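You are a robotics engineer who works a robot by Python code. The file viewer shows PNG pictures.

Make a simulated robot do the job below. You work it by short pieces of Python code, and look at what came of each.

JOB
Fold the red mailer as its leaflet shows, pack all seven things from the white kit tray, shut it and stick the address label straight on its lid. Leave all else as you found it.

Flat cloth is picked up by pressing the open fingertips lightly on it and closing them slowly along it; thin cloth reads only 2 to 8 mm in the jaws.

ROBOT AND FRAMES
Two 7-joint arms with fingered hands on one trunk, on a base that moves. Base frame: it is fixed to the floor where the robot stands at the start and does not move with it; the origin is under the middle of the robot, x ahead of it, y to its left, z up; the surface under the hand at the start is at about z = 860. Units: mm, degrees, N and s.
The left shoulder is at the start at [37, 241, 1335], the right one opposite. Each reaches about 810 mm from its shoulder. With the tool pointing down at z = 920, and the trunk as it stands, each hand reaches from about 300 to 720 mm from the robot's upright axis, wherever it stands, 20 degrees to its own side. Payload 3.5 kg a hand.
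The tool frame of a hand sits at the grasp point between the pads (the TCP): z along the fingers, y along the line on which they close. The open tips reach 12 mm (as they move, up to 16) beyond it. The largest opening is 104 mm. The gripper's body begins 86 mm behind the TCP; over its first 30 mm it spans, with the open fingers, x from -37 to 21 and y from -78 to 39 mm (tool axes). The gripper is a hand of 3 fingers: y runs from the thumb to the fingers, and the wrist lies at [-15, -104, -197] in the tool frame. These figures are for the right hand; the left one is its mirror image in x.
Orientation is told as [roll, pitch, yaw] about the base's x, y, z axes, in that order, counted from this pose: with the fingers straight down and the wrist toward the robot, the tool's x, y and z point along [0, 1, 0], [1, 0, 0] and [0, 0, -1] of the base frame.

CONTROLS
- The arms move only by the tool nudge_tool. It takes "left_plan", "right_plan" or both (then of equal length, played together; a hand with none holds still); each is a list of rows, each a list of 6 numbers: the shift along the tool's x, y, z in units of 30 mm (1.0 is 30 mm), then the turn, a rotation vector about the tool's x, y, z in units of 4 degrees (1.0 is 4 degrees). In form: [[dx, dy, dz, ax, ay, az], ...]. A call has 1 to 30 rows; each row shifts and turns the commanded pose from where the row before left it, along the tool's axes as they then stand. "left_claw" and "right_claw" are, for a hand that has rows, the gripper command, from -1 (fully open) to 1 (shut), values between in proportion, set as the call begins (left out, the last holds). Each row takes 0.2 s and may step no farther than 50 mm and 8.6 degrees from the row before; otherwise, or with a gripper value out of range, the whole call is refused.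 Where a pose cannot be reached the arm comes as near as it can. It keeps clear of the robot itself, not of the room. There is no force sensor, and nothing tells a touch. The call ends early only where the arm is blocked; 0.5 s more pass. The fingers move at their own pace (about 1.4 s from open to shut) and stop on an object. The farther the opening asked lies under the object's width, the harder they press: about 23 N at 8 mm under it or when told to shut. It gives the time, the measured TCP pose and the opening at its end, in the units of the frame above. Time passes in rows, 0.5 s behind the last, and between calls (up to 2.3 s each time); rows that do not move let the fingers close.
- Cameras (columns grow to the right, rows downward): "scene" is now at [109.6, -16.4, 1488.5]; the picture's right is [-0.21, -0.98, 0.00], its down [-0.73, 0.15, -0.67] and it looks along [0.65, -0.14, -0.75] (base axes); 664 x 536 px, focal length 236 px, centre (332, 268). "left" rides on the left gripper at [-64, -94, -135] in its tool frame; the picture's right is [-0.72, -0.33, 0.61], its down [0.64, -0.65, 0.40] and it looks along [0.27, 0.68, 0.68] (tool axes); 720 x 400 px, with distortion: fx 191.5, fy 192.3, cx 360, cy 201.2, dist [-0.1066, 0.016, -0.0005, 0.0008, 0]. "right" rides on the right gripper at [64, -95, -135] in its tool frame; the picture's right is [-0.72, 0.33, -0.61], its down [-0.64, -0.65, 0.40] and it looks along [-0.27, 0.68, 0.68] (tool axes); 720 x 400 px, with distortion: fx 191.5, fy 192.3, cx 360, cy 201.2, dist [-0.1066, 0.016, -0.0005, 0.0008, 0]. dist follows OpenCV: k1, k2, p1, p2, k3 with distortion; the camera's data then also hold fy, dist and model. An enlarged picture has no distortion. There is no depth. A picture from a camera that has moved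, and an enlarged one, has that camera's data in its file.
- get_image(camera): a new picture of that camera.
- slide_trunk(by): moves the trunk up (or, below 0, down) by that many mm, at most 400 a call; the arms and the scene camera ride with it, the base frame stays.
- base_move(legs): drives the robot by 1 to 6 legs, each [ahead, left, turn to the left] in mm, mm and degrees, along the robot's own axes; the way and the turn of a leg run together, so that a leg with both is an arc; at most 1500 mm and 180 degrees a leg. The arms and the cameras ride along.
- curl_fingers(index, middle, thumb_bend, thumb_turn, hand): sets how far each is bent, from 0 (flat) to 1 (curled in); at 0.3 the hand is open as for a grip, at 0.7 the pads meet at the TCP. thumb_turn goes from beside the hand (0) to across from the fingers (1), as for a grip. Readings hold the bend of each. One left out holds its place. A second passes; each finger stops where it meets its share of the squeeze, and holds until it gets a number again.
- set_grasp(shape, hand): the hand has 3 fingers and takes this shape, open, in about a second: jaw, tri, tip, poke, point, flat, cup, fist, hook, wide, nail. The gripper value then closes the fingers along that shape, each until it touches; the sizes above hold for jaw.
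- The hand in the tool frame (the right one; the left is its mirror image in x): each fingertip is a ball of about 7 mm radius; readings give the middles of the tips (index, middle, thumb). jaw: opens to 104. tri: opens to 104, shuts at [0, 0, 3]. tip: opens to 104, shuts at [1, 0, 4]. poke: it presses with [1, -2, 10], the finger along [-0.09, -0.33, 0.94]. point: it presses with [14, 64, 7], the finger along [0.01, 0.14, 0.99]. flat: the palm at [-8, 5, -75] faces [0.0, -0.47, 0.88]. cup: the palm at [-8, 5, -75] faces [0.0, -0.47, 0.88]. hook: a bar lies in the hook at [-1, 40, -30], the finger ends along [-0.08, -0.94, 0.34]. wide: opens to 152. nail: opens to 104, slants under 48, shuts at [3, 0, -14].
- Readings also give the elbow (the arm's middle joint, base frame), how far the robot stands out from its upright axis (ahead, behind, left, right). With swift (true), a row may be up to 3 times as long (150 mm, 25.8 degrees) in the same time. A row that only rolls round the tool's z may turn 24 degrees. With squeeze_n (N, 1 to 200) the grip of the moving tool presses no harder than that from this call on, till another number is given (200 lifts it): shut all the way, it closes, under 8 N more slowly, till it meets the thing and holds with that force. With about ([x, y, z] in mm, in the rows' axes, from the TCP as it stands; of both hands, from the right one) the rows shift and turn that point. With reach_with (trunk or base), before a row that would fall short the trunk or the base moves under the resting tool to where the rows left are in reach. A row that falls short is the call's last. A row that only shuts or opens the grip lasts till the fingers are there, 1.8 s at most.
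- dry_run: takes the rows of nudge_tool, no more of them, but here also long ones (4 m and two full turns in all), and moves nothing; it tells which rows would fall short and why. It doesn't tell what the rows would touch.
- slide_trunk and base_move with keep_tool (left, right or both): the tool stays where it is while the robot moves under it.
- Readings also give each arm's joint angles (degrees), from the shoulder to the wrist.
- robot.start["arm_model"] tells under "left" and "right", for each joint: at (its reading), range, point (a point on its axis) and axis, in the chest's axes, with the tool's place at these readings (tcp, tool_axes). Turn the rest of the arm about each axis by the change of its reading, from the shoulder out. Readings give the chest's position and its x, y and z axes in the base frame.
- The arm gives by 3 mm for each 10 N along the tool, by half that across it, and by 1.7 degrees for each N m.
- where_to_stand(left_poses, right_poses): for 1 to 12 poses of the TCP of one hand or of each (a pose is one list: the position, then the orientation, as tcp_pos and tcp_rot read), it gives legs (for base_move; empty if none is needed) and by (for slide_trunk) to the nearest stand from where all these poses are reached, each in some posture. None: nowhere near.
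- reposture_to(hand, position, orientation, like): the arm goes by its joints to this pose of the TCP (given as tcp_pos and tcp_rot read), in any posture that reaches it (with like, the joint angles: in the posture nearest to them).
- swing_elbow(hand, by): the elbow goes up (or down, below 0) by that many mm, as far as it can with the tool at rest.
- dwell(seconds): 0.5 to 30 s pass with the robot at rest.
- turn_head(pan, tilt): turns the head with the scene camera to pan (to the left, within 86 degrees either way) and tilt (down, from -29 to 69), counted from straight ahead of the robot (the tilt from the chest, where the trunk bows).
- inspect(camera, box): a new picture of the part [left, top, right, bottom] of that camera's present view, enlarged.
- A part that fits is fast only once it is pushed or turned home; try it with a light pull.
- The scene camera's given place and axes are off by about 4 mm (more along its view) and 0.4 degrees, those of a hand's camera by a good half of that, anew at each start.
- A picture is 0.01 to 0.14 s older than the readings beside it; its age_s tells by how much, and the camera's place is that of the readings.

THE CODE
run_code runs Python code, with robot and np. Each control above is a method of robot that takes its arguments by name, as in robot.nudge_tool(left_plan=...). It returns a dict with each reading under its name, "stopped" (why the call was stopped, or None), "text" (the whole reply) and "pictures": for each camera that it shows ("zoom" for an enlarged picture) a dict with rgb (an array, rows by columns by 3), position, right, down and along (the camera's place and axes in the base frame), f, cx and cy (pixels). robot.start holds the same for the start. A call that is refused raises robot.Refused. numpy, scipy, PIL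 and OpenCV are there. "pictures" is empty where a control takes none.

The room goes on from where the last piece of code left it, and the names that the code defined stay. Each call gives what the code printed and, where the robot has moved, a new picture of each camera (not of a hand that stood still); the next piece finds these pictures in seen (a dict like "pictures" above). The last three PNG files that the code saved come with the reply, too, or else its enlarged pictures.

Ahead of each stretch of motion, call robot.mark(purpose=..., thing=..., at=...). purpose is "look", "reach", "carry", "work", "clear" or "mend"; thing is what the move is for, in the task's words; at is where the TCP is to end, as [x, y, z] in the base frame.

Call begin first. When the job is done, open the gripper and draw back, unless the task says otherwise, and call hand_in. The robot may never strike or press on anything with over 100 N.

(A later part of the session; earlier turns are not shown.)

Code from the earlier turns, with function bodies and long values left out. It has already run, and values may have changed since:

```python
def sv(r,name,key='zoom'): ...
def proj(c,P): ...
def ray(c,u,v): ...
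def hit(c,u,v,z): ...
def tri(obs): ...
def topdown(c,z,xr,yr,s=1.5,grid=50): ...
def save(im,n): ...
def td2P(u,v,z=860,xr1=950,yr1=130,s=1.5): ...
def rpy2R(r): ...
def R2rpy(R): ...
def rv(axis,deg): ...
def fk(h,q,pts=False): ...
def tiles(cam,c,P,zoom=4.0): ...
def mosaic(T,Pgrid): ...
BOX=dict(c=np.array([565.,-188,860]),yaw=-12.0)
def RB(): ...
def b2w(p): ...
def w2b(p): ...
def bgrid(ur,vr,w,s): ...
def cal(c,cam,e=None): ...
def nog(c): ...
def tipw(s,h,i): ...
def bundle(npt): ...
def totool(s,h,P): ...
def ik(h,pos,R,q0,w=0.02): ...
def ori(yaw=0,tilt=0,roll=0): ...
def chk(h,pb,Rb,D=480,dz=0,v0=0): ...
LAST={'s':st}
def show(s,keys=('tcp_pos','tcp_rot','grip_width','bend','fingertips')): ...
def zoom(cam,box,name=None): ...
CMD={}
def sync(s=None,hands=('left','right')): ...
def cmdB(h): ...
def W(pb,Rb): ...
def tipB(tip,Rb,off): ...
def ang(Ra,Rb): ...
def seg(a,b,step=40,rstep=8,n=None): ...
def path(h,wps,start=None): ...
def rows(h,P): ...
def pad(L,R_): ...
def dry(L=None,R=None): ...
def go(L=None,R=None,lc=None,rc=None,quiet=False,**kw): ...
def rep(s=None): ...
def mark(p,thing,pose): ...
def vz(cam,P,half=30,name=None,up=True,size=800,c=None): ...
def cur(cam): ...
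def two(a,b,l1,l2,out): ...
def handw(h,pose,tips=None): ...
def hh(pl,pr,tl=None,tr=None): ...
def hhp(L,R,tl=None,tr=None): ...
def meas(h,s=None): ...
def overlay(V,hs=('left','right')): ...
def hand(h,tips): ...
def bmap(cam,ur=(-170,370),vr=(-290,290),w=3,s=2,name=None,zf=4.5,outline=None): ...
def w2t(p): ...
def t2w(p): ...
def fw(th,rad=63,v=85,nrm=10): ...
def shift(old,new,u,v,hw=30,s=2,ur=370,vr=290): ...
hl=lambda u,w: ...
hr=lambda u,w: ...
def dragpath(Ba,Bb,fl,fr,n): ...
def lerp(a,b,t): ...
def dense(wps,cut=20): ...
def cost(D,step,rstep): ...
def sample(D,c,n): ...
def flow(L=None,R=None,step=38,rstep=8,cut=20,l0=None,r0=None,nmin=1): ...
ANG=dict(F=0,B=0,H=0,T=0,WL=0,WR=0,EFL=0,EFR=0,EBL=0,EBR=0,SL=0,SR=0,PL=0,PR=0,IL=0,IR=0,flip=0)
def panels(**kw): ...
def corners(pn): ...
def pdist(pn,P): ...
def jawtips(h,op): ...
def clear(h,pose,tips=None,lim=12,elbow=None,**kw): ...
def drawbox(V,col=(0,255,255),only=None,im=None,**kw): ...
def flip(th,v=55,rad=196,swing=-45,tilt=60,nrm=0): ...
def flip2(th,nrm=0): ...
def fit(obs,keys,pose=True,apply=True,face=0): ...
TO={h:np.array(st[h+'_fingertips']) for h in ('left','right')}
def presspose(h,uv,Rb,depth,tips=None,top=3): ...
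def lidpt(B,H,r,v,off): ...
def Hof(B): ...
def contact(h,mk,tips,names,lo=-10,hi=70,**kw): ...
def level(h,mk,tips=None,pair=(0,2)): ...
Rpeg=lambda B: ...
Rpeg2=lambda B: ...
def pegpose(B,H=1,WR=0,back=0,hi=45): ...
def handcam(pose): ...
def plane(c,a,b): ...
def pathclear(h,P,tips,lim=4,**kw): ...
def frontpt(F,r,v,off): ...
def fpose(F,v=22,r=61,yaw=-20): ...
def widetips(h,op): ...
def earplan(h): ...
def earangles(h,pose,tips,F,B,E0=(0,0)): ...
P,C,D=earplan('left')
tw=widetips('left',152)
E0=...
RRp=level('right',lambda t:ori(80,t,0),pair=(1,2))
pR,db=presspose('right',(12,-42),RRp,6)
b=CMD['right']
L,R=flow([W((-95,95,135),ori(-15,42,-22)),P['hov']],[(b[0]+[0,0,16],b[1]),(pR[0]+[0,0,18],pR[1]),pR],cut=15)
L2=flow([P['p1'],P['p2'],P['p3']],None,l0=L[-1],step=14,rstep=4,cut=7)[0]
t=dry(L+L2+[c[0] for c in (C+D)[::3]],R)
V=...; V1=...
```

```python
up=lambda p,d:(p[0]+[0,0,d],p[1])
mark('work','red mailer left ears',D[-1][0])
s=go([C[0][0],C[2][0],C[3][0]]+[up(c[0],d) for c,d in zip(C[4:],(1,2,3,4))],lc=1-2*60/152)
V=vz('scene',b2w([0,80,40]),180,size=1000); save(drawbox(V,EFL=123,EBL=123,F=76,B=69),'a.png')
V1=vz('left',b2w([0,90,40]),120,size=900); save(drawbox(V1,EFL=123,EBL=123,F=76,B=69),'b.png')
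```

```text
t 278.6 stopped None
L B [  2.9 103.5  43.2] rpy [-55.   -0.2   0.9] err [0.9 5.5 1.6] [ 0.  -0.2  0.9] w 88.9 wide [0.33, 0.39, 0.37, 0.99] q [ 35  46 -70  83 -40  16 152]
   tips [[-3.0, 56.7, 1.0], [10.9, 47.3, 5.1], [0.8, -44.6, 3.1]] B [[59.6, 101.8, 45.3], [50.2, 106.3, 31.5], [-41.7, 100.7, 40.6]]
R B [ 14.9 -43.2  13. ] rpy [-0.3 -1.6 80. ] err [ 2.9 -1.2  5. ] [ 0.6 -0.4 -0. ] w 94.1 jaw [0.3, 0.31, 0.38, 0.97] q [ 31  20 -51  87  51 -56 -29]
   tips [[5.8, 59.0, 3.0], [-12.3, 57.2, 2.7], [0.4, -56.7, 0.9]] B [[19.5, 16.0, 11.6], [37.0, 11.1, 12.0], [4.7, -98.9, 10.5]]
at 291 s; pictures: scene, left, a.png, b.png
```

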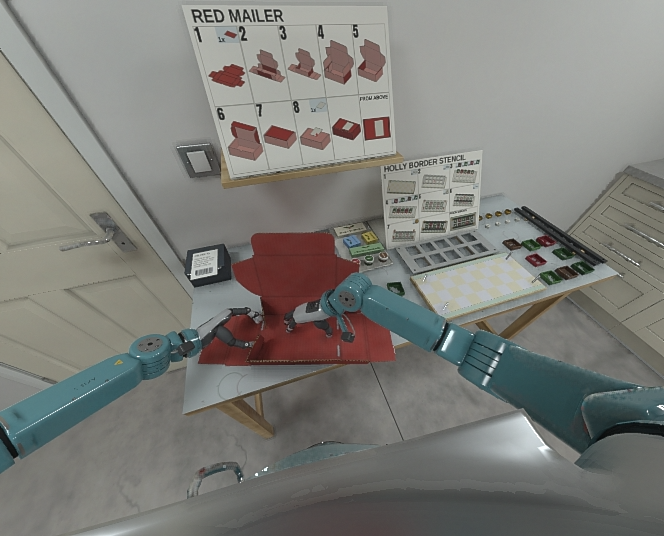

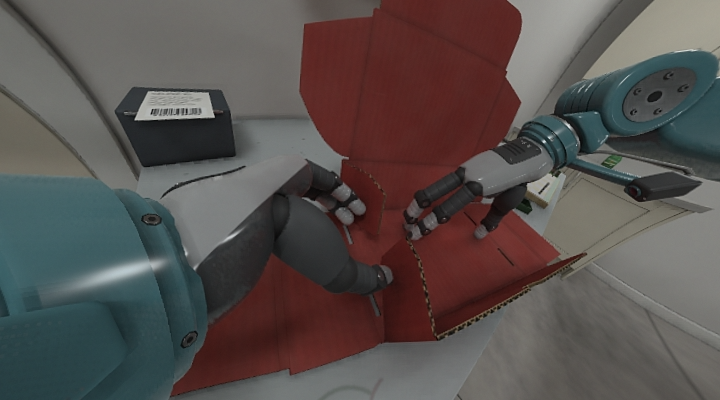

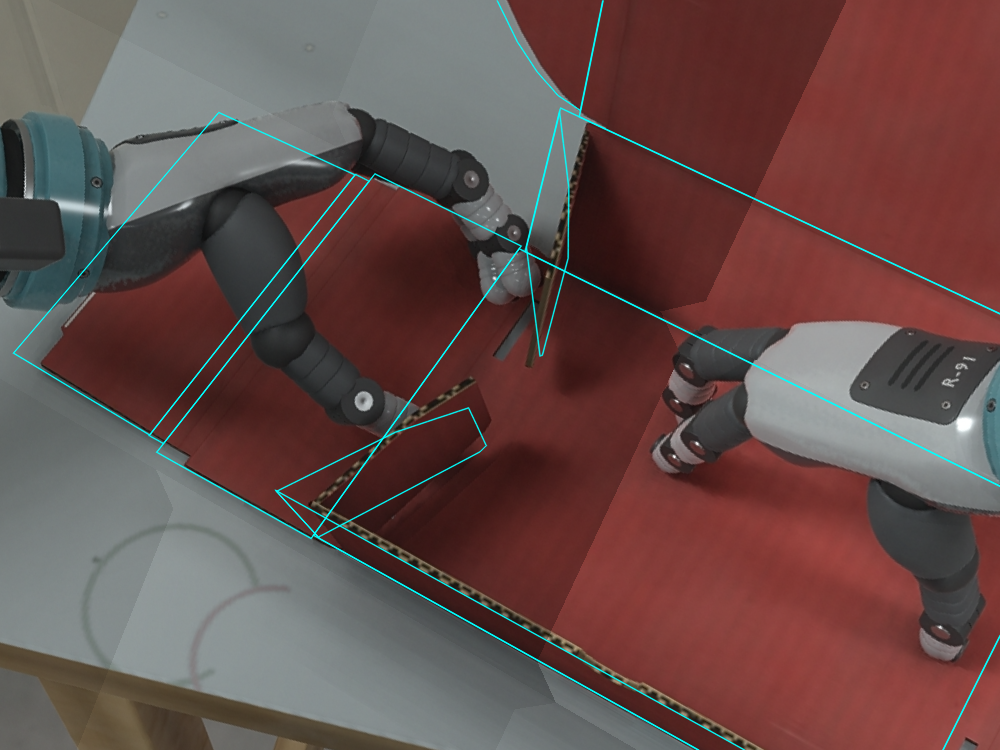

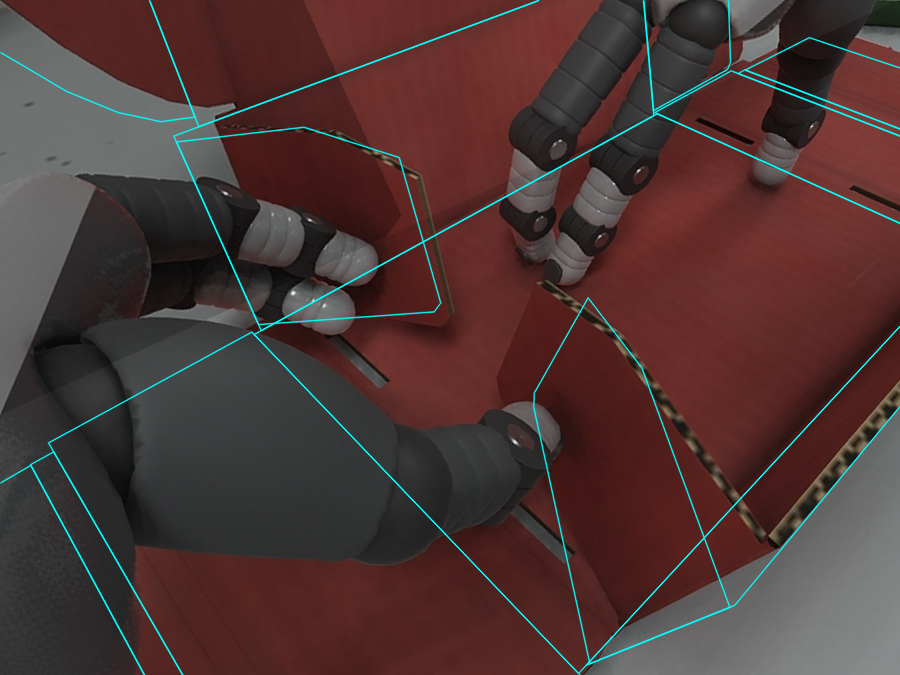

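```python
ANG.update(EFL=105,EBL=108,F=82,B=72)
fit([(V,'innerL',(66.5,-68.5),(41,367)),(V,'outerL',(69.5,-75.3),(185,466)),(V,'earFL',(69.5,52),(474,379)),(V,'earFL',(0,67.2),(312,505)),(V,'earBL',(0,67.2),(586,131)),(V,'earBL',(69.5,6),(529,366)),(V,'earFL',(69.5,6),(490,425)),(V,'front',(68.7,-11),(694,718)),
 (V1,'earFL',(69.5,52),(541,283)),(V1,'earFL',(0,67.2),(768,542)),(V1,'earBL',(0,67.2),(216,120)),(V1,'earBL',(69.5,52),(420,177)),(V1,'earBL',(69.5,6),(452,315)),(V1,'floor',(113,-109.3,1.5),(725,131))],['F','B','EFL','EBL'])
save(drawbox(V),'a.png'); save(drawbox(V1),'b.png'); rep(); print(w2t(BOX['c']),BOX['yaw'])
print(earangles('left',meas('left'),LAST['s']['left_fingertips'],ANG['F'],ANG['B'],(80,80)))
print('cutters',w2b([538,-512,885]),w2b([445,-482,885]))
```

```text
shift [  0.5 -13.7   0. ] {'F': 77.2, 'B': 71.7, 'EFL': 107.1, 'EBL': 109.3} res [ 0.4  0.9  0.4  0.5  0.8  1.1  1.3 18.7  1.1  0.2  2.   1.4  1.1  0.2]
t 278.6 stopped None
L B [  2.5 117.2  43.2] rpy [-55.   -0.2   0.8] err [0.9 5.5 1.6] [ 0.  -0.2  0.9] w 88.9 wide [0.33, 0.39, 0.37, 0.99] q [ 35  46 -70  83 -40  16 152]
   tips [[-3.0, 56.7, 1.0], [10.9, 47.3, 5.1], [0.8, -44.6, 3.1]] B [[59.2, 115.4, 45.3], [49.8, 119.9, 31.5], [-42.1, 114.4, 40.6]]
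R B [ 14.4 -29.5  13. ] rpy [-0.3 -1.6 79.9] err [ 2.9 -1.2  5. ] [ 0.6 -0.4 -0. ] w 94.1 jaw [0.3, 0.31, 0.38, 0.97] q [ 31  20 -51  87  51 -56 -29]
   tips [[5.8, 59.0, 3.0], [-12.3, 57.2, 2.7], [0.4, -56.7, 0.9]] B [[19.0, 29.6, 11.6], [36.5, 24.7, 12.0], [4.1, -85.2, 10.5]]
[103.6  -0.3   0. ] -22.735860821815994
[(np.float64(103.0), 'thumbtip', 0, 's', 38, 'r', 31, 'side', -11), (np.float64(103.0), 'indextip', 0, 's', 26, 'r', 37, 'side', -9)]
cutters [ 168.3 -307.3   25. ] [  71.  -315.6   25. ]
at 291 s; pictures: a.png, b.png
```

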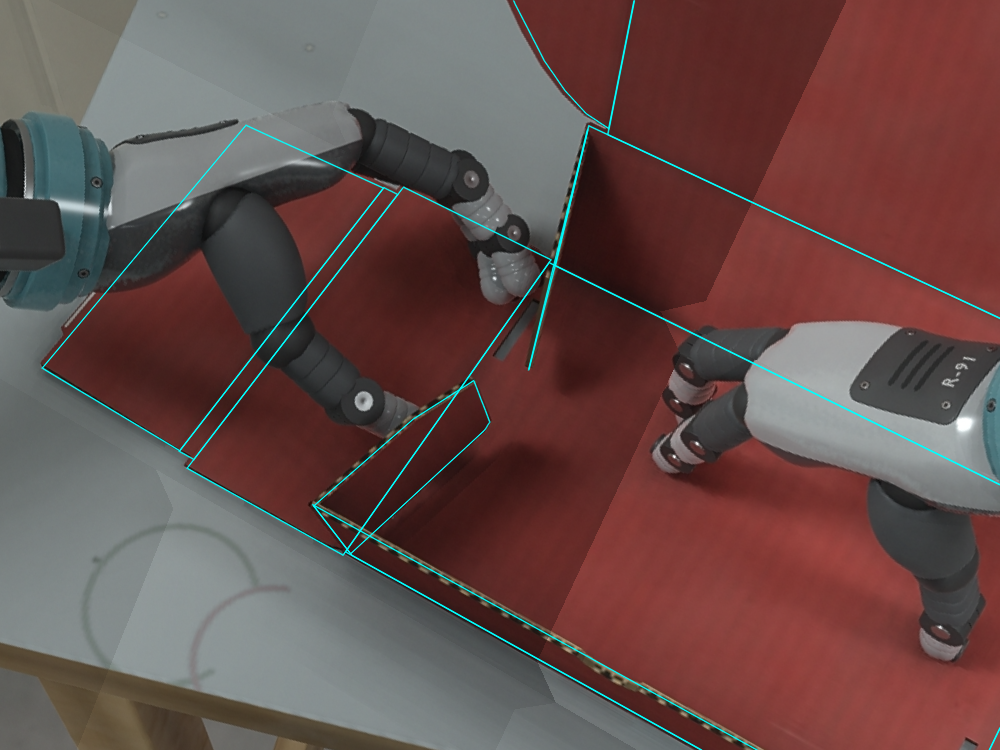

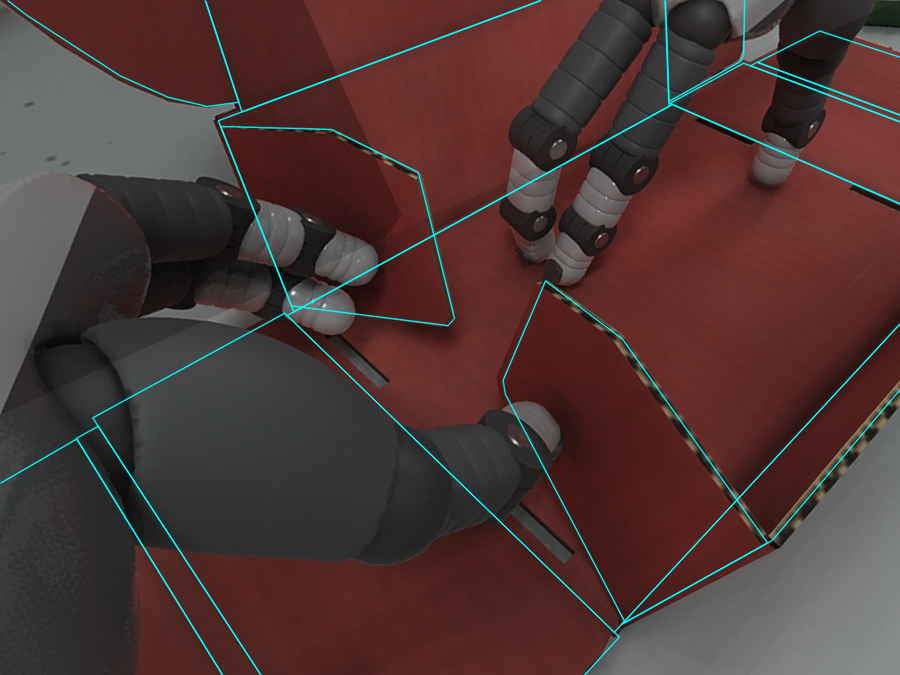

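```python
b=CMD['right']; pR=(b[0]-[0,0,3.5],b[1])
def earpose(h,uc,v,op,w=42):
    sg=1 if h=='left' else -1; t=widetips(h,op); return tipB((uc,sg*v,w),ori(0,0,-sg*55),(t[0]+t[2])/2)
L=[earpose('left',6,114,84),earpose('left',2,112,84),earpose('left',1,106,84),earpose('left',1,99,84),earpose('left',1,92,84)]
mark('work','red mailer left ears',L[-1])
s=go(L,[pR],lc=1-2*80/152)
V1=vz('left',b2w([0,70,40]),130,size=900); save(drawbox(V1,EFL=130,EBL=130),'b.png')
print(earangles('left',meas('left'),LAST['s']['left_fingertips'],ANG['F'],ANG['B'],(80,80)))
```

```text
t 293.2 stopped None
L B [-0.2 96.7 41.6] rpy [-55.2  -0.1  -0.1] err [-1.2  0.3  0.4] [-0.2 -0.1 -0.1] w 74.6 wide [0.44, 0.42, 0.41, 0.99] q [ 37  44 -73  83 -40  14 153]
   tips [[-5.5, 40.0, 5.1], [11.3, 42.9, 4.3], [0.1, -37.6, 4.4]] B [[39.8, 89.4, 43.3], [42.7, 99.6, 29.9], [-37.8, 93.2, 38.9]]
R B [ 14.7 -28.4  11.1] rpy [-0.4 -1.6 80. ] err [ 3.2 -0.1  6.6] [ 0.6 -0.5  0.1] w 93.2 jaw [0.3, 0.3, 0.38, 0.97] q [ 31  19 -51  86  51 -56 -29]
   tips [[5.8, 59.0, 3.0], [-10.1, 59.7, 3.4], [1.2, -57.1, 1.3]] B [[19.2, 30.7, 9.7], [35.0, 28.7, 9.4], [3.7, -84.4, 8.2]]
[(np.float64(127.0), 'thumbtip', 0, 's', 46, 'r', 29, 'side', -11), (np.float64(128.0), 'indextip', 1, 's', 50, 'r', 29, 'side', -10)]
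at 298 s; pictures: scene, left, b.png
```

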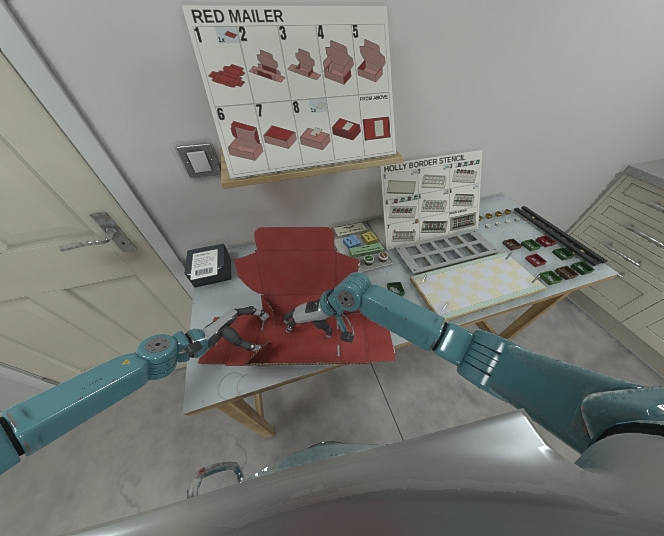

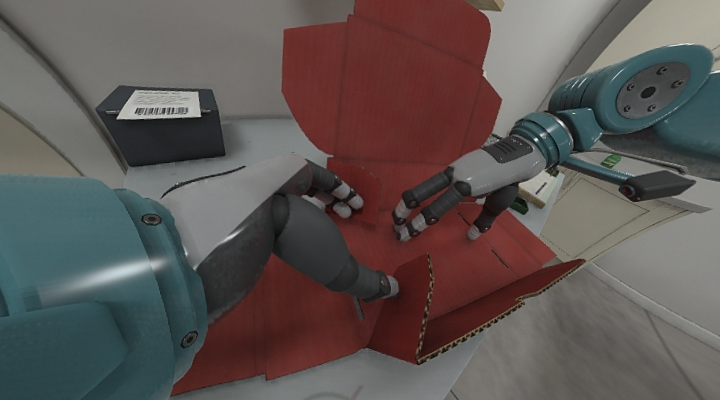

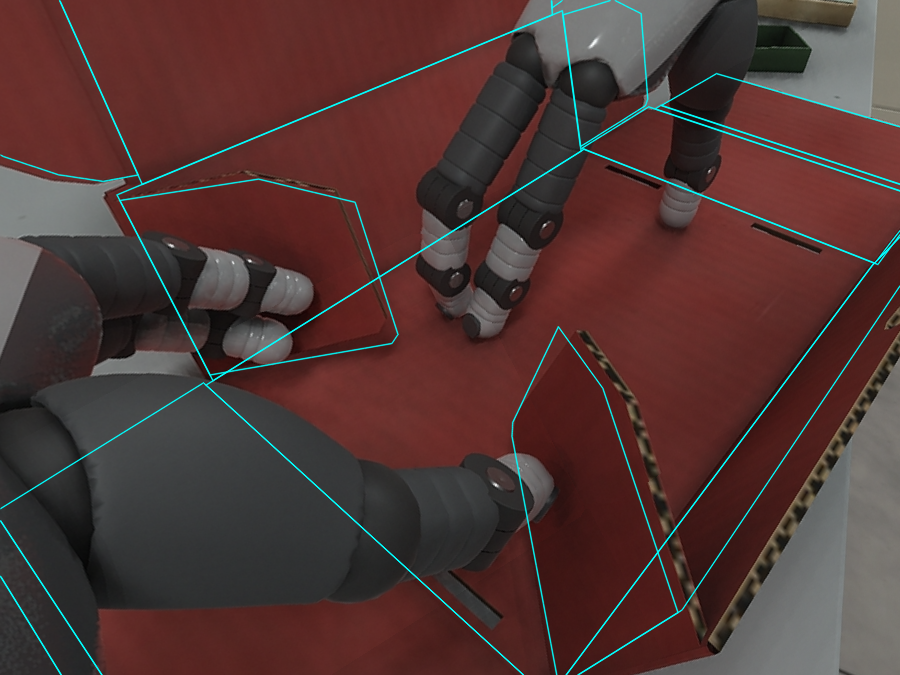

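```python
L=[earpose('left',1,87,90,39),earpose('left',1,81,98,36),earpose('left',1,75,98,35)]
s=go(L,lc=1-2*100/152)
V1=vz('left',b2w([0,60,40]),140,size=900); save(drawbox(V1,EFL=150,EBL=150,F=68,B=63),'b.png')
print(earangles('left',meas('left'),LAST['s']['left_fingertips'],68,63,(80,80)))
```

```text
t 301.0 stopped None
L B [-0.  80.8 34.4] rpy [-55.2  -0.1   0. ] err [-1.   1.8  0.5] [-0.2 -0.1  0. ] w 96.3 wide [0.33, 0.32, 0.34, 0.97] q [ 37  42 -75  83 -41  12 153]
   tips [[-5.9, 53.5, 4.0], [12.1, 56.0, 4.1], [-0.4, -60.0, 0.5]] B [[53.5, 74.1, 37.1], [56.0, 84.3, 22.2], [-60.0, 80.1, 34.3]]
R B [ 14.6 -28.9  11.1] rpy [-0.4 -1.3 79.9] err [ 3.1 -0.6  6.6] [ 0.3 -0.5 -0. ] w 93.0 jaw [0.3, 0.3, 0.38, 0.97] q [ 31  19 -51  86  51 -56 -29]
   tips [[5.8, 59.0, 3.0], [-10.1, 59.7, 3.4], [0.2, -56.1, 0.3]] B [[19.2, 30.2, 9.4], [35.0, 28.2, 9.1], [4.6, -84.1, 9.5]]
[(np.float64(157.0), 'thumbtip', 0, 's', 40, 'r', 25, 'side', -10), (np.float64(152.0), 'middletip', 0, 's', 37, 'r', 10, 'side', -9)]
at 306 s; pictures: scene, left, b.png
```

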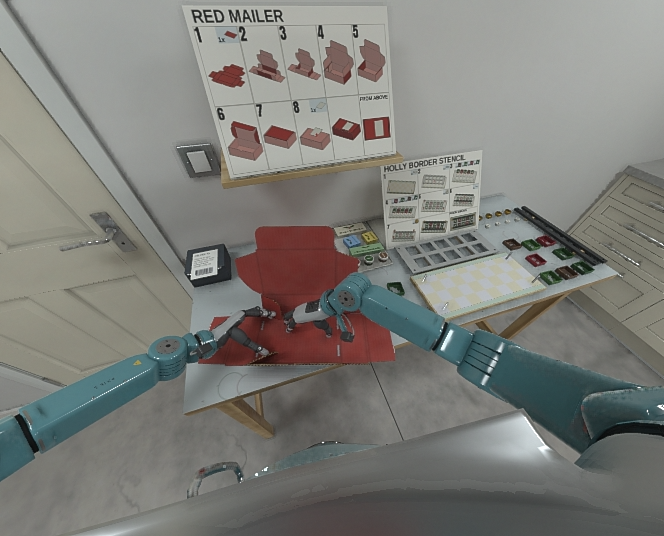

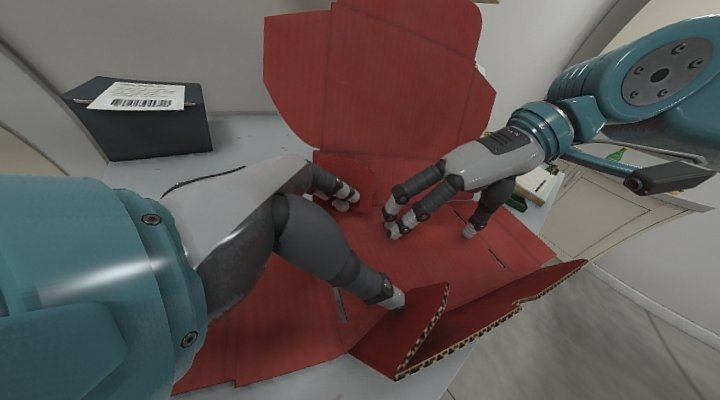

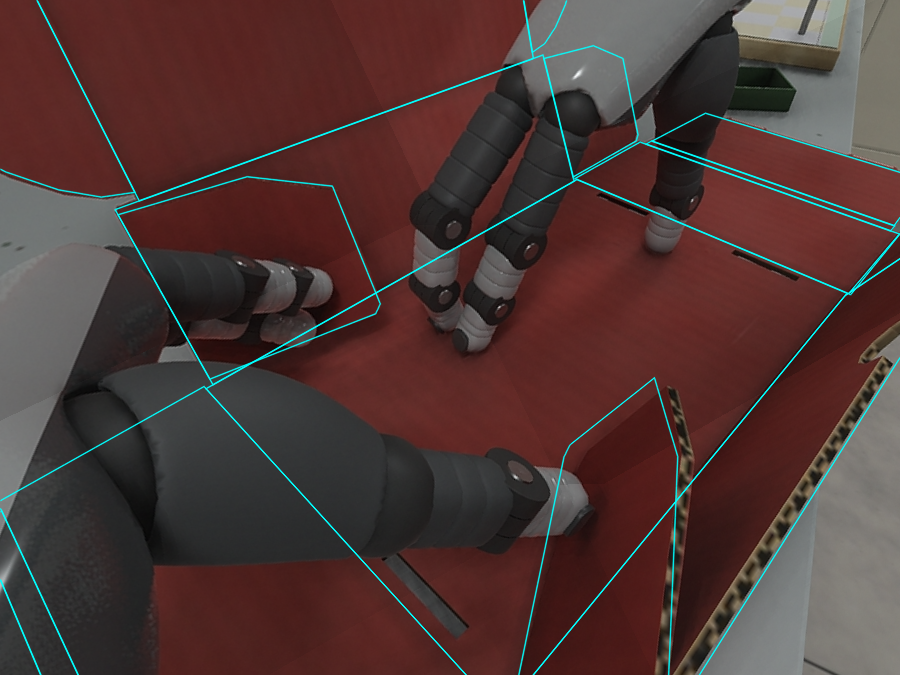

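```python
LAST['s']=robot.dwell(seconds=7)
L=[earpose('left',1,v,70,w) for v,w in ((80,37),(90,40),(103,43),(118,46),(135,52),(150,64),(155,85))]
mark('clear','red mailer left ears',L[-1])
s=go(L,lc=1-2*76/152)
V=vz('scene',b2w([0,60,40]),200,size=1000); save(drawbox(V,EFL=90,EBL=90),'a.png')
V1=vz('left',b2w([0,60,40]),140,size=900); save(drawbox(V1,EFL=90,EBL=90),'b.png')
```

```text
t 317.0 stopped None
L B [  0.1 161.9  84.2] rpy [-55.1  -0.1   0. ] err [-0.9  2.1 -0.4] [-0.1 -0.1  0. ] w 77.4 wide [0.41, 0.41, 0.41, 0.99] q [ 40  54 -72  87 -37  21 154]
   tips [[-6.0, 44.3, 3.9], [11.0, 45.0, 3.9], [-0.1, -45.9, 3.1]] B [[44.4, 155.3, 87.0], [45.1, 165.0, 73.0], [-45.8, 159.3, 82.4]]
R B [ 14.7 -28.3  11.1] rpy [-0.4 -1.5 80.1] err [3.2 0.  6.6] [ 0.5 -0.5  0.2] w 93.8 jaw [0.3, 0.3, 0.38, 0.97] q [ 31  19 -51  86  51 -56 -29]
   tips [[5.8, 59.0, 3.0], [-10.1, 59.7, 3.4], [1.5, -57.2, 1.3]] B [[19.1, 30.8, 9.6], [34.9, 28.8, 9.3], [3.4, -84.4, 8.3]]
at 329 s; pictures: scene, left, a.png, b.png
```

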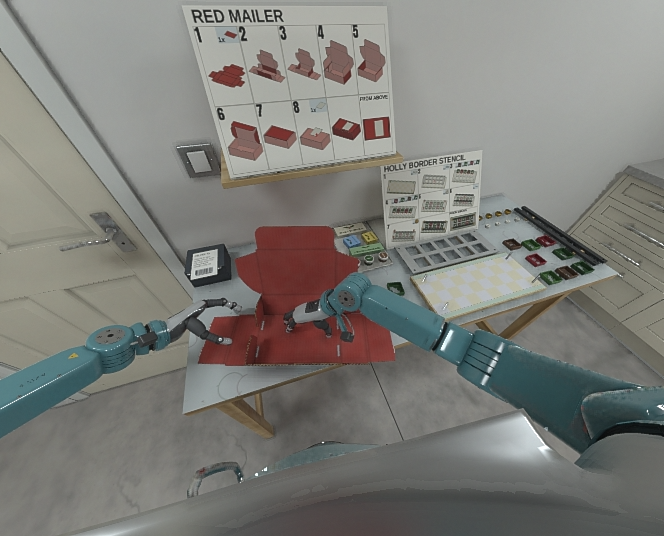

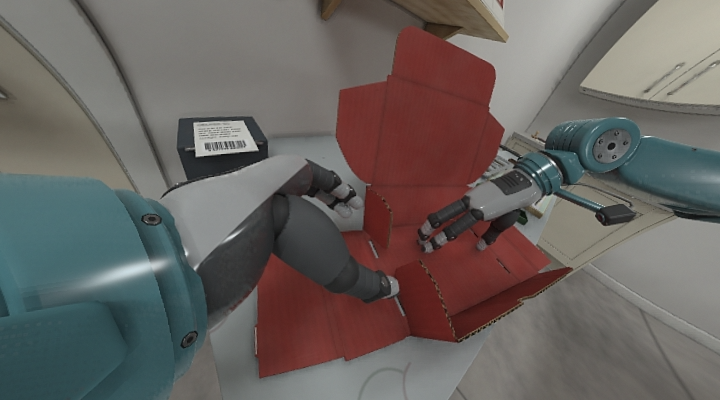

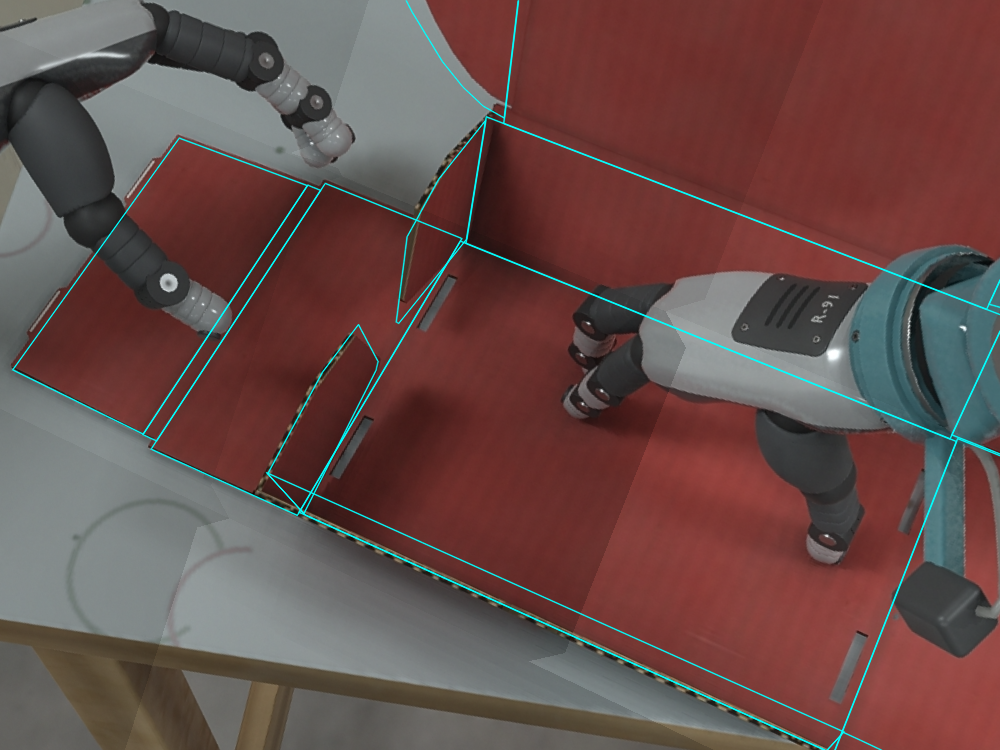

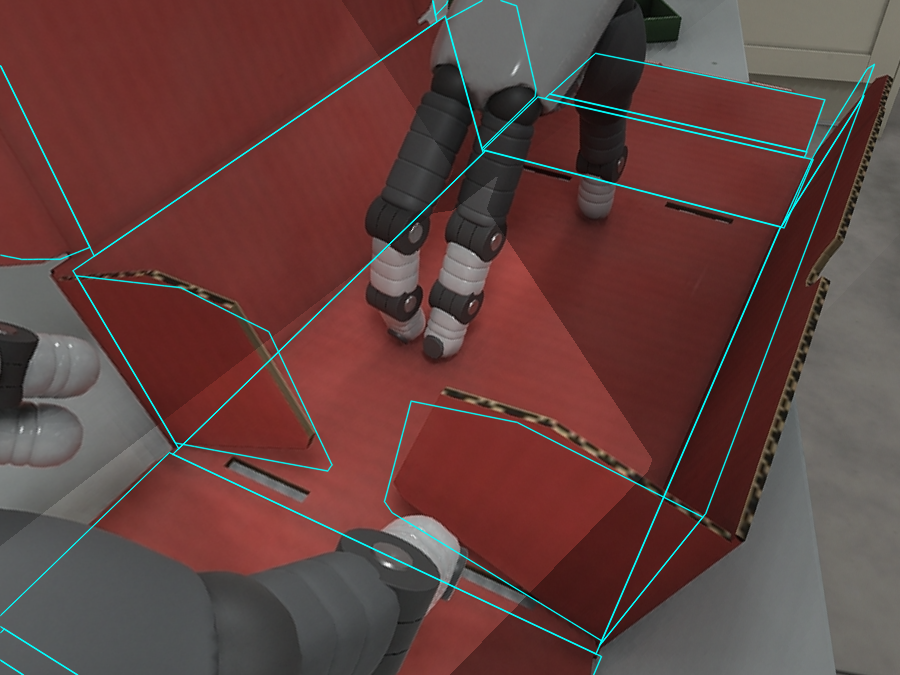

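```python
ANG.update(EFL=90,EBL=90,F=70,B=65)
fit([(V,'innerL',(66.5,-68.5),(12,370)),(V,'outerL',(69.5,-75.3),(151,449)),(V,'innerL',(66.5,68.5),(179,137)),(V,'earFL',(69.5,52),(355,333)),(V,'earFL',(0,67.2),(258,492)),(V,'earBL',(0,67.2),(492,112)),(V,'earBL',(69.5,6),(404,300)),
 (V1,'earFL',(69.5,52),(445,391)),(V1,'earFL',(0,67.2),(738,538)),(V1,'earBL',(0,67.2),(56,276)),(V1,'earBL',(69.5,52),(236,304)),(V1,'earBL',(69.5,6),(312,437)),(V1,'floor',(34.4,-109.3,1.5),(699,212)),(V1,'front',(68.7,11),(825,280))],['F','B','EFL','EBL'])
V3=vz('scene',b2w([60,0,100]),330,size=1000); save(drawbox(V3),'a.png'); save(drawbox(V1),'b.png')
```

```text
shift [0.6 0.3 0.1] {'F': 70.1, 'B': 64.1, 'EFL': 92.2, 'EBL': 90.7} res [0.5 0.5 0.4 1.1 0.2 1.1 1.8 1.  0.5 0.3 1.2 1.1 0.8 1.3]
at 337 s; pictures: a.png, b.png
```

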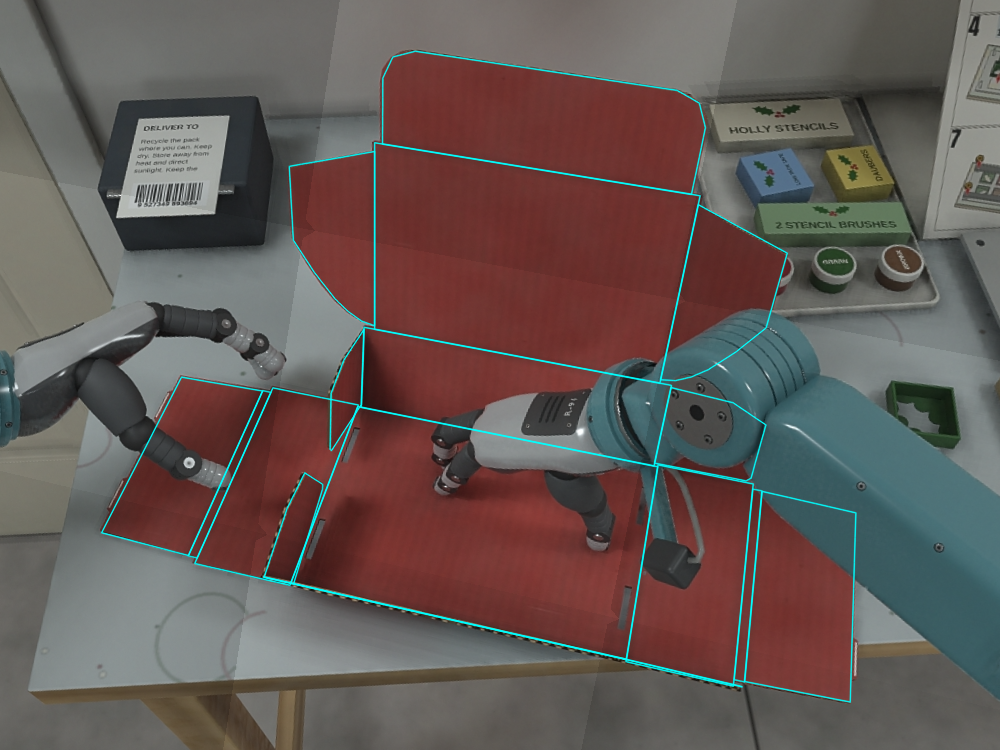

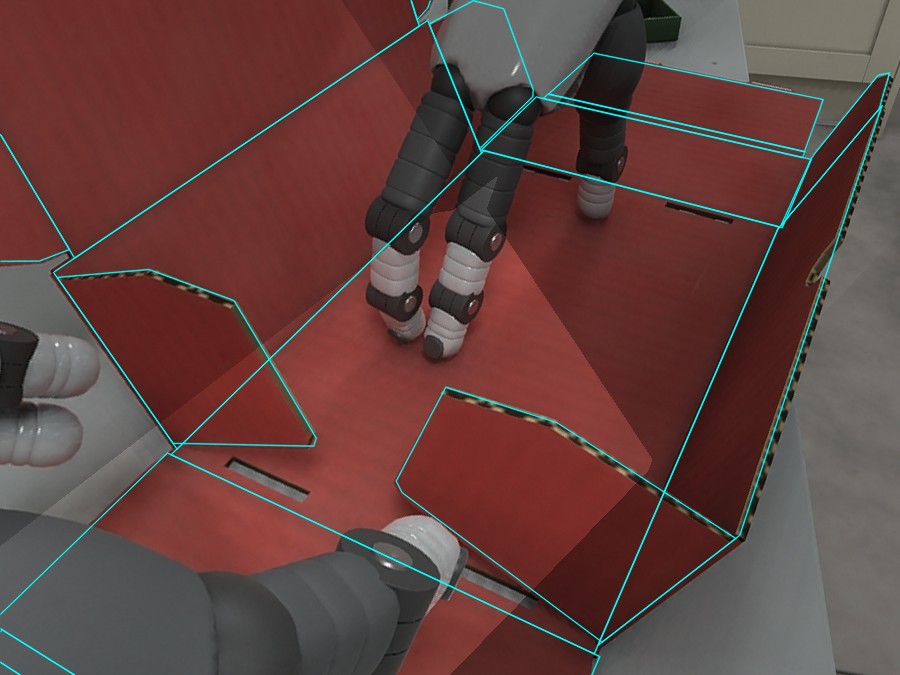

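```python
O=lambda yaw: ori(-yaw,0,55); tw=widetips('right',152); tw[:,2]-=2
PRr=dict(hov=tipB((-112,-186,92),O(16),tw[2]),p1=tipB((-110,-167,36),O(16),tw[2]),p2=tipB((-64,-165,36),O(16),tw[2]),p3=tipB((-58,-163,35),O(0),tw[2]))
for k,p in PRr.items(): print(k,clear('right',p,tw,lim=8))
RLp=level('left',lambda t:ori(-74,t,0),tips=widetips('left',104),pair=(1,2)); pL,db=presspose('left',(8,36),RLp,8,tips=widetips('left',104))
print(clear('left',pL,widetips('left',104),lim=10), {k:v for k,v in clear('left',pL,widetips('left',104),lim=15,EFR=150,EBR=150,F=85,B=80).items() if k[0] in 'elwb'})
a=cmdB('left'); b=cmdB('right')
L,R=flow([W((0,150,125),ori(-20,0,-42)),W((5,60,115),ori(-65,0,-8)),(pL[0]+[0,0,30],pL[1])],[W(b[0]+[0,-10,75],b[1]),W((-15,-130,120),ori(35,0,25)),PRr['hov']],cut=22)
L2,R2=flow([pL],[PRr['p1']],l0=L[-1],r0=R[-1],step=14)
R3=flow(None,[PRr['p2'],PRr['p3']],r0=R2[-1],step=14,rstep=4,cut=7)[1]
print(len(L),pathclear('left',L+L2[:-2],widetips('left',104),lim=10),pathclear('right',R[1:]+R2,tw,lim=10),hhp(L+L2,R+R2+R3+[earpose('right',1,75,98,35)],widetips('left',104),tw))
E0=(20,0)
for (uc,v,op),(F,B) in zip(((25,163,152),(14,156,110),(6,150,80),(3,146,70),(2,130,70),(2,112,70),(2,95,70)),[(85,66),(85,72),(84,76),(82,76),(78,72),(74,68),(70,64)]):
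    e=earangles('right',earpose('right',uc,v,op,38),widetips('right',op),F,B,E0); E0=(e[0][0],e[1][0]); print(op,v,e)
t=dry(L+L2,R+R2+R3+[earpose('right',1,75,98,35)])
```

```text
hov {}
p1 {}
p2 {}
p3 {'earBR:index': -6.0, 'earBR:indextip': -3.8, 'earBR:middle': -2.7, 'earBR:middletip': 2.5}
{'floor:index': 8.3, 'floor:indextip': -7.3, 'floor:middle': 7.6, 'floor:middletip': -7.3, 'floor:thumbtip': -8.2, 'table:thumbtip': -5.2} {'earFL:thumb': 11.2, 'earFL:thumbtip': 8.3}
16 {'earFL:thumbtip': (2.9, 14), 'floor:thumbtip': (3.8, 18), 'floor:indextip': (4.5, 18), 'floor:middletip': (4.0, 18), 'table:thumbtip': (6.8, 18)} {'earFR:thumbtip': (7.9, 17), 'earFR:thumb': (9.9, 19)} (76.9, 'middle', 'indextip', 28)
152 163 [(np.float64(30.0), 'thumbtip', 0, 's', 54, 'r', 33, 'side', -10), (np.float64(19.0), 'index', 1, 's', 72, 'r', 55, 'side', -11)]
110 156 [(np.float64(43.0), 'thumbtip', 0, 's', 52, 'r', 32, 'side', -10), (np.float64(29.0), 'index', 0, 's', 75, 'r', 54, 'side', -9)]
80 150 [(np.float64(54.0), 'thumbtip', 1, 's', 52, 'r', 31, 'side', -11), (np.float64(51.0), 'indextip', 0, 's', 45, 'r', 33, 'side', -9)]
70 146 [(np.float64(59.0), 'thumbtip', 0, 's', 51, 'r', 29, 'side', -10), (np.float64(61.0), 'indextip', 1, 's', 47, 'r', 31, 'side', -9)]
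70 130 [(np.float64(78.0), 'thumbtip', 1, 's', 43, 'r', 26, 'side', -11), (np.float64(82.0), 'indextip', 1, 's', 42, 'r', 28, 'side', -9)]
70 112 [(np.float64(103.0), 'thumbtip', 1, 's', 40, 'r', 24, 'side', -11), (np.float64(107.0), 'indextip', 1, 's', 41, 'r', 25, 'side', -9)]
70 95 [(np.float64(123.0), 'thumbtip', 0, 's', 44, 'r', 21, 'side', -10), (np.float64(126.0), 'indextip', 1, 's', 47, 'r', 22, 'side', -9)]
every row is in reach
left fingertips at the last pose, as now bent (base frame): [[513.0, -175.0, 862.0], [530.0, -178.0, 862.0], [529.0, -87.0, 863.0]]
right fingertips at the last pose, as now bent (base frame): [[529.0, -255.0, 896.0], [526.0, -263.0, 882.0], [421.0, -215.0, 893.0]]
at 339 s; pictures: scene
```

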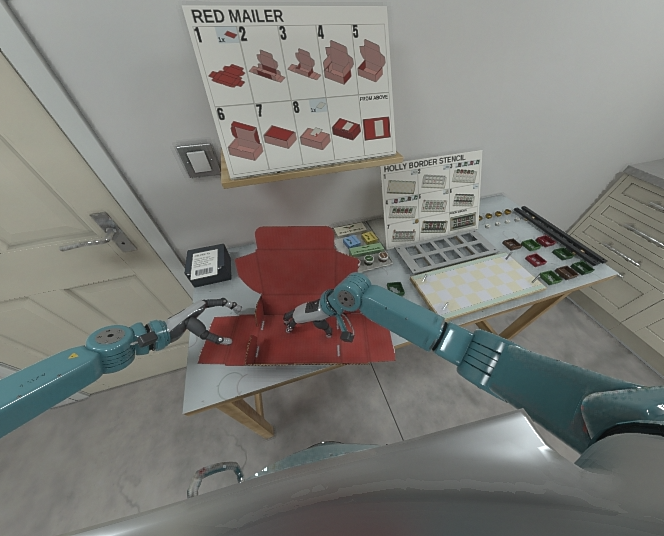

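```python
pL,db=presspose('left',(8,29),RLp,8,tips=widetips('left',104))
L,R=flow([W((0,150,125),ori(-20,0,-42)),W((5,42,118),ori(-66,0,-6)),(pL[0]+[0,0,30],pL[1])],[W(b[0]+[0,-10,75],b[1]),W((-15,-130,120),ori(35,0,25)),PRr['hov']],cut=22)
L2,R2=flow([pL],[PRr['p1']],l0=L[-1],r0=R[-1],step=14)
R3=flow(None,[PRr['p2'],PRr['p3']],r0=R2[-1],step=14,rstep=4,cut=7)[1]
print(len(L),pathclear('left',L,widetips('left',104),lim=10))
mark('reach','red mailer right ears',PRr['p3'])
s=go(L,R,lc=1-2*104/152,quiet=True)
LAST['s']=robot.set_grasp(shape='wide',hand='right')
s=go(L2,R2+R3)
V=vz('scene',b2w([0,-120,40]),200,size=1000); save(drawbox(V,EFR=30,EBR=15),'a.png')
V1=vz('right',b2w([0,-130,40]),160,size=900); save(drawbox(V1,EFR=30,EBR=15),'b.png')
```

```text
16 {}
t 348.1 stopped None
L B [ 8.8 29.5 13.1] rpy [  0.3  -1.9 -73.9] err [0.8 0.5 7.6] [-1.6 -0.8  0.1] w 104.0 wide [0.3, 0.31, 0.33, 0.98] q [ 62  25 -96  76 -84  35 133]
   tips [[-6.2, 57.9, 3.3], [11.6, 57.9, 4.8], [-0.1, -59.3, 2.2]] B [[18.9, -28.0, 11.7], [36.0, -23.1, 10.3], [-7.7, 86.3, 8.9]]
R B [  25.3 -151.    26.4] rpy [55.  -0.3  0.1] err [-0.2 -1.4  0.7] [ 0.  -0.3  0.1] w 152.0 wide [0.14, 0.16, 0.0, 1.0] q [ -3  35 -27  97  61 -15  32]
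   tips [[5.7, 82.9, -13.7], [-11.5, 82.8, -13.5], [-0.1, -83.3, -15.2]] B [[108.1, -158.9, 39.4], [108.1, -168.6, 25.2], [-58.1, -163.6, 34.6]]
at 348 s; pictures: scene, right, left, a.png, b.png
```

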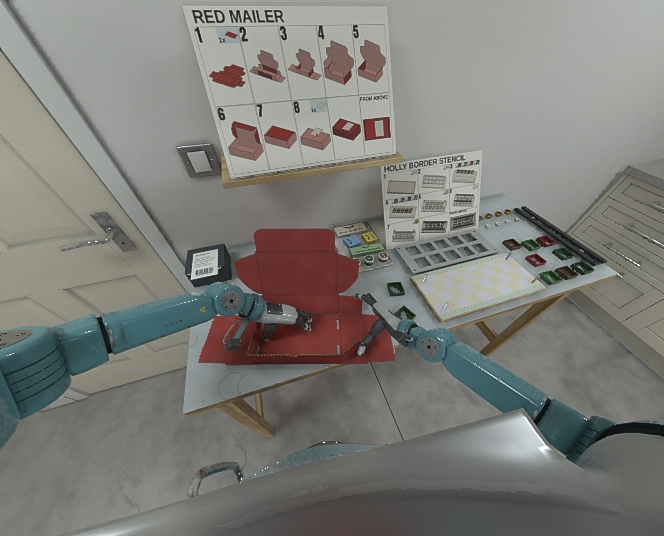

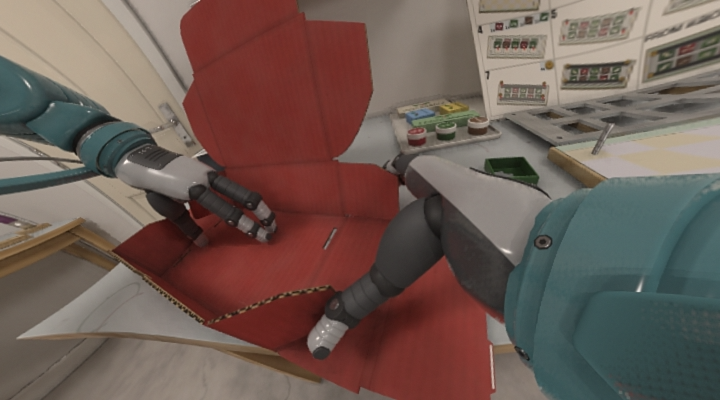

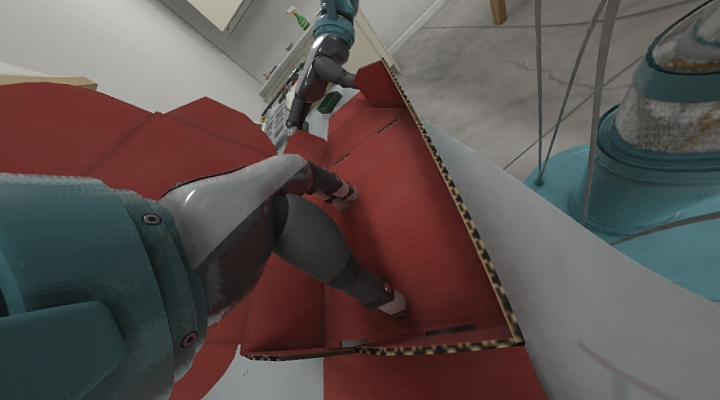

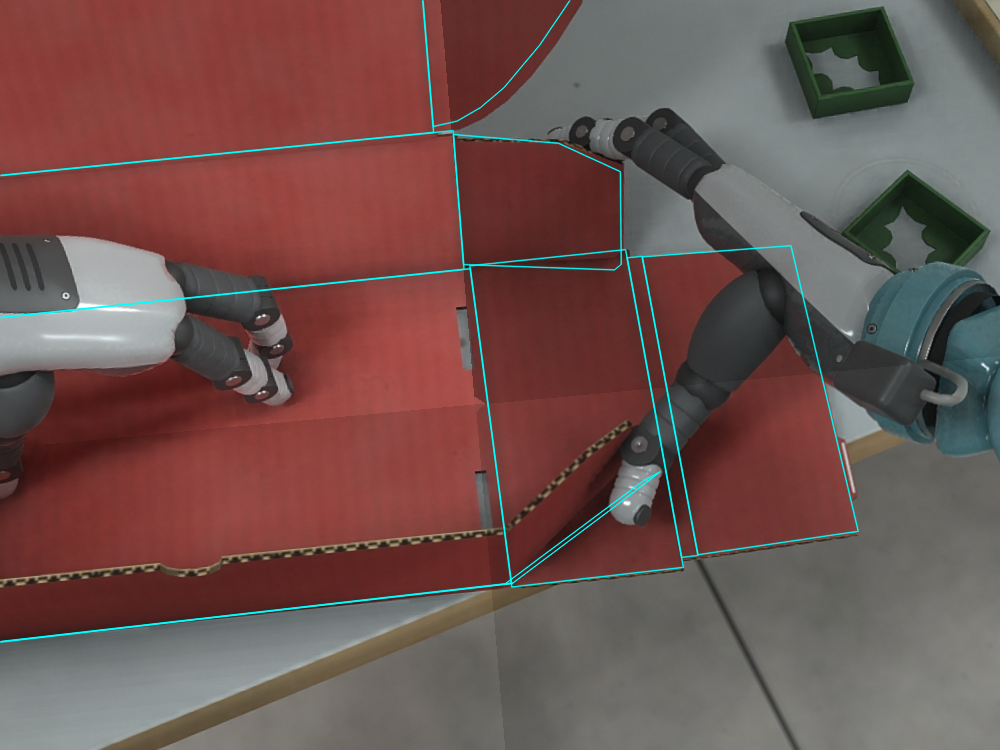

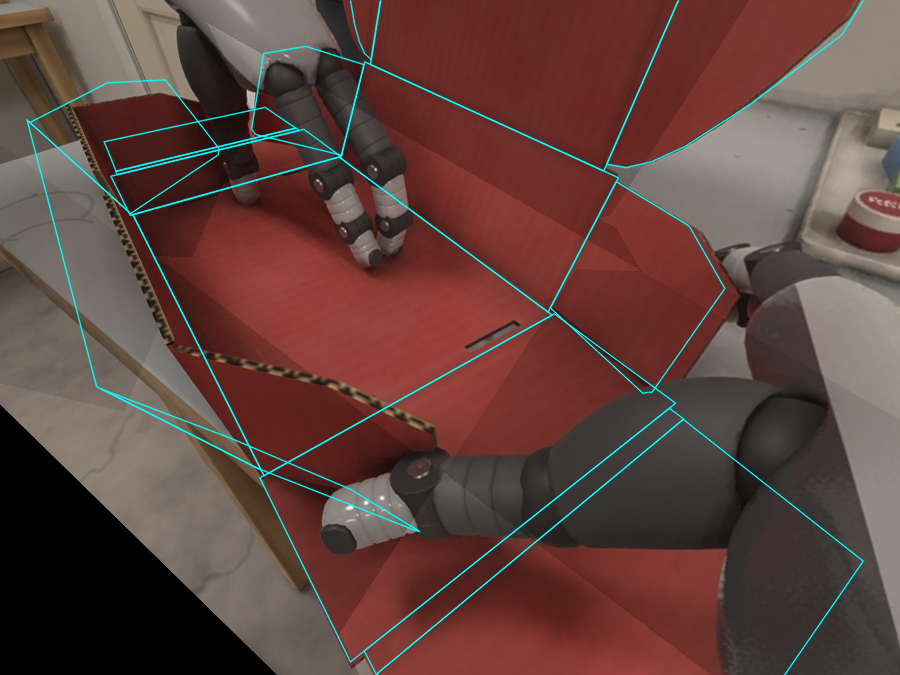

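```python
ep=lambda uc,v,op,w: earpose('right',uc,v,op,w)
R=[ep(19,161,130,37),ep(12,157,108,38),ep(7,153,86,38),ep(4,149,70,39),ep(3,146,66,39),ep(3,142,66,40),ep(2,132,66,41),ep(2,120,66,42),ep(2,108,66,42),ep(2,97,66,42)]
mark('work','red mailer right ears',ep(1,75,98,35))
s=go(None,R,rc=1-2*64/152)
print(earangles('right',meas('right'),LAST['s']['right_fingertips'],72,66,(80,80)))
if s['right_grip_width']<80:
    s=go(None,[ep(1,89,84,39),ep(1,81,98,36),ep(1,75,98,35)],rc=1-2*100/152)
    print(earangles('right',meas('right'),LAST['s']['right_fingertips'],68,63,(80,80)))
V1=vz('right',b2w([0,-60,40]),140,size=900); save(drawbox(V1,EFR=152,EBR=152,F=68,B=63),'b.png')
```

```text
t 350.6 stopped None
L B [ 9.7 28.9 11.9] rpy [  0.5  -1.4 -73.8] err [ 1.7 -0.1  6.4] [-1.1 -0.8  0.2] w 98.0 wide [0.31, 0.3, 0.34, 0.97] q [ 63  24 -96  76 -85  35 134]
   tips [[-5.8, 55.8, 3.3], [11.3, 58.5, 3.1], [-0.4, -59.7, 1.3]] B [[19.8, -26.4, 9.9], [36.9, -24.2, 10.3], [-7.2, 86.1, 9.1]]
R B [   1.8 -102.9   40.9] rpy [55.  -0.2  0.1] err [-0.2 -1.  -0.7] [ 0.  -0.2  0.1] w 38.5 wide [0.55, 0.52, 0.6, 1.0] q [ -8  23 -21 104  43 -25  38]
   tips [[4.7, 26.3, 3.9], [-10.6, 30.6, 3.0], [1.4, -18.1, 2.0]] B [[28.1, -97.0, 42.6], [32.5, -106.5, 30.6], [-16.3, -100.5, 40.8]]
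[(np.float64(109.0), 'thumbtip', 0, 's', 67, 'r', 20, 'side', -10), (np.float64(114.0), 'indextip', 1, 's', 60, 'r', 19, 'side', -9)]
t 352.2 stopped None
L B [ 9.9 28.6 12.1] rpy [  0.5  -1.4 -73.8] err [ 1.9 -0.4  6.6] [-1.1 -0.8  0.2] w 99.8 wide [0.31, 0.3, 0.13, 0.98] q [ 63  24 -96  76 -85  35 134]
   tips [[-5.8, 55.8, 3.3], [11.3, 58.5, 3.1], [0.7, -59.0, 1.9]] B [[19.9, -26.6, 10.1], [37.0, -24.5, 10.5], [-5.8, 85.4, 8.8]]
R B [  1.9 -80.   33. ] rpy [55.  -0.3 -0. ] err [ 0.9 -1.1 -0.9] [-0.  -0.3 -0. ] w 103.4 wide [0.31, 0.32, 0.36, 0.98] q [ -7  19 -22 101  40 -25  38]
   tips [[6.2, 57.3, 3.1], [-10.8, 57.9, 3.9], [-0.1, -60.7, 1.1]] B [[59.2, -74.0, 36.6], [59.9, -83.1, 22.2], [-58.8, -79.1, 32.0]]
[(np.float64(157.0), 'thumbtip', 0, 's', 41, 'r', 23, 'side', -10), (np.float64(158.0), 'middletip', 0, 's', 36, 'r', 12, 'side', -9)]
at 353 s; pictures: scene, right, left, b.png
```

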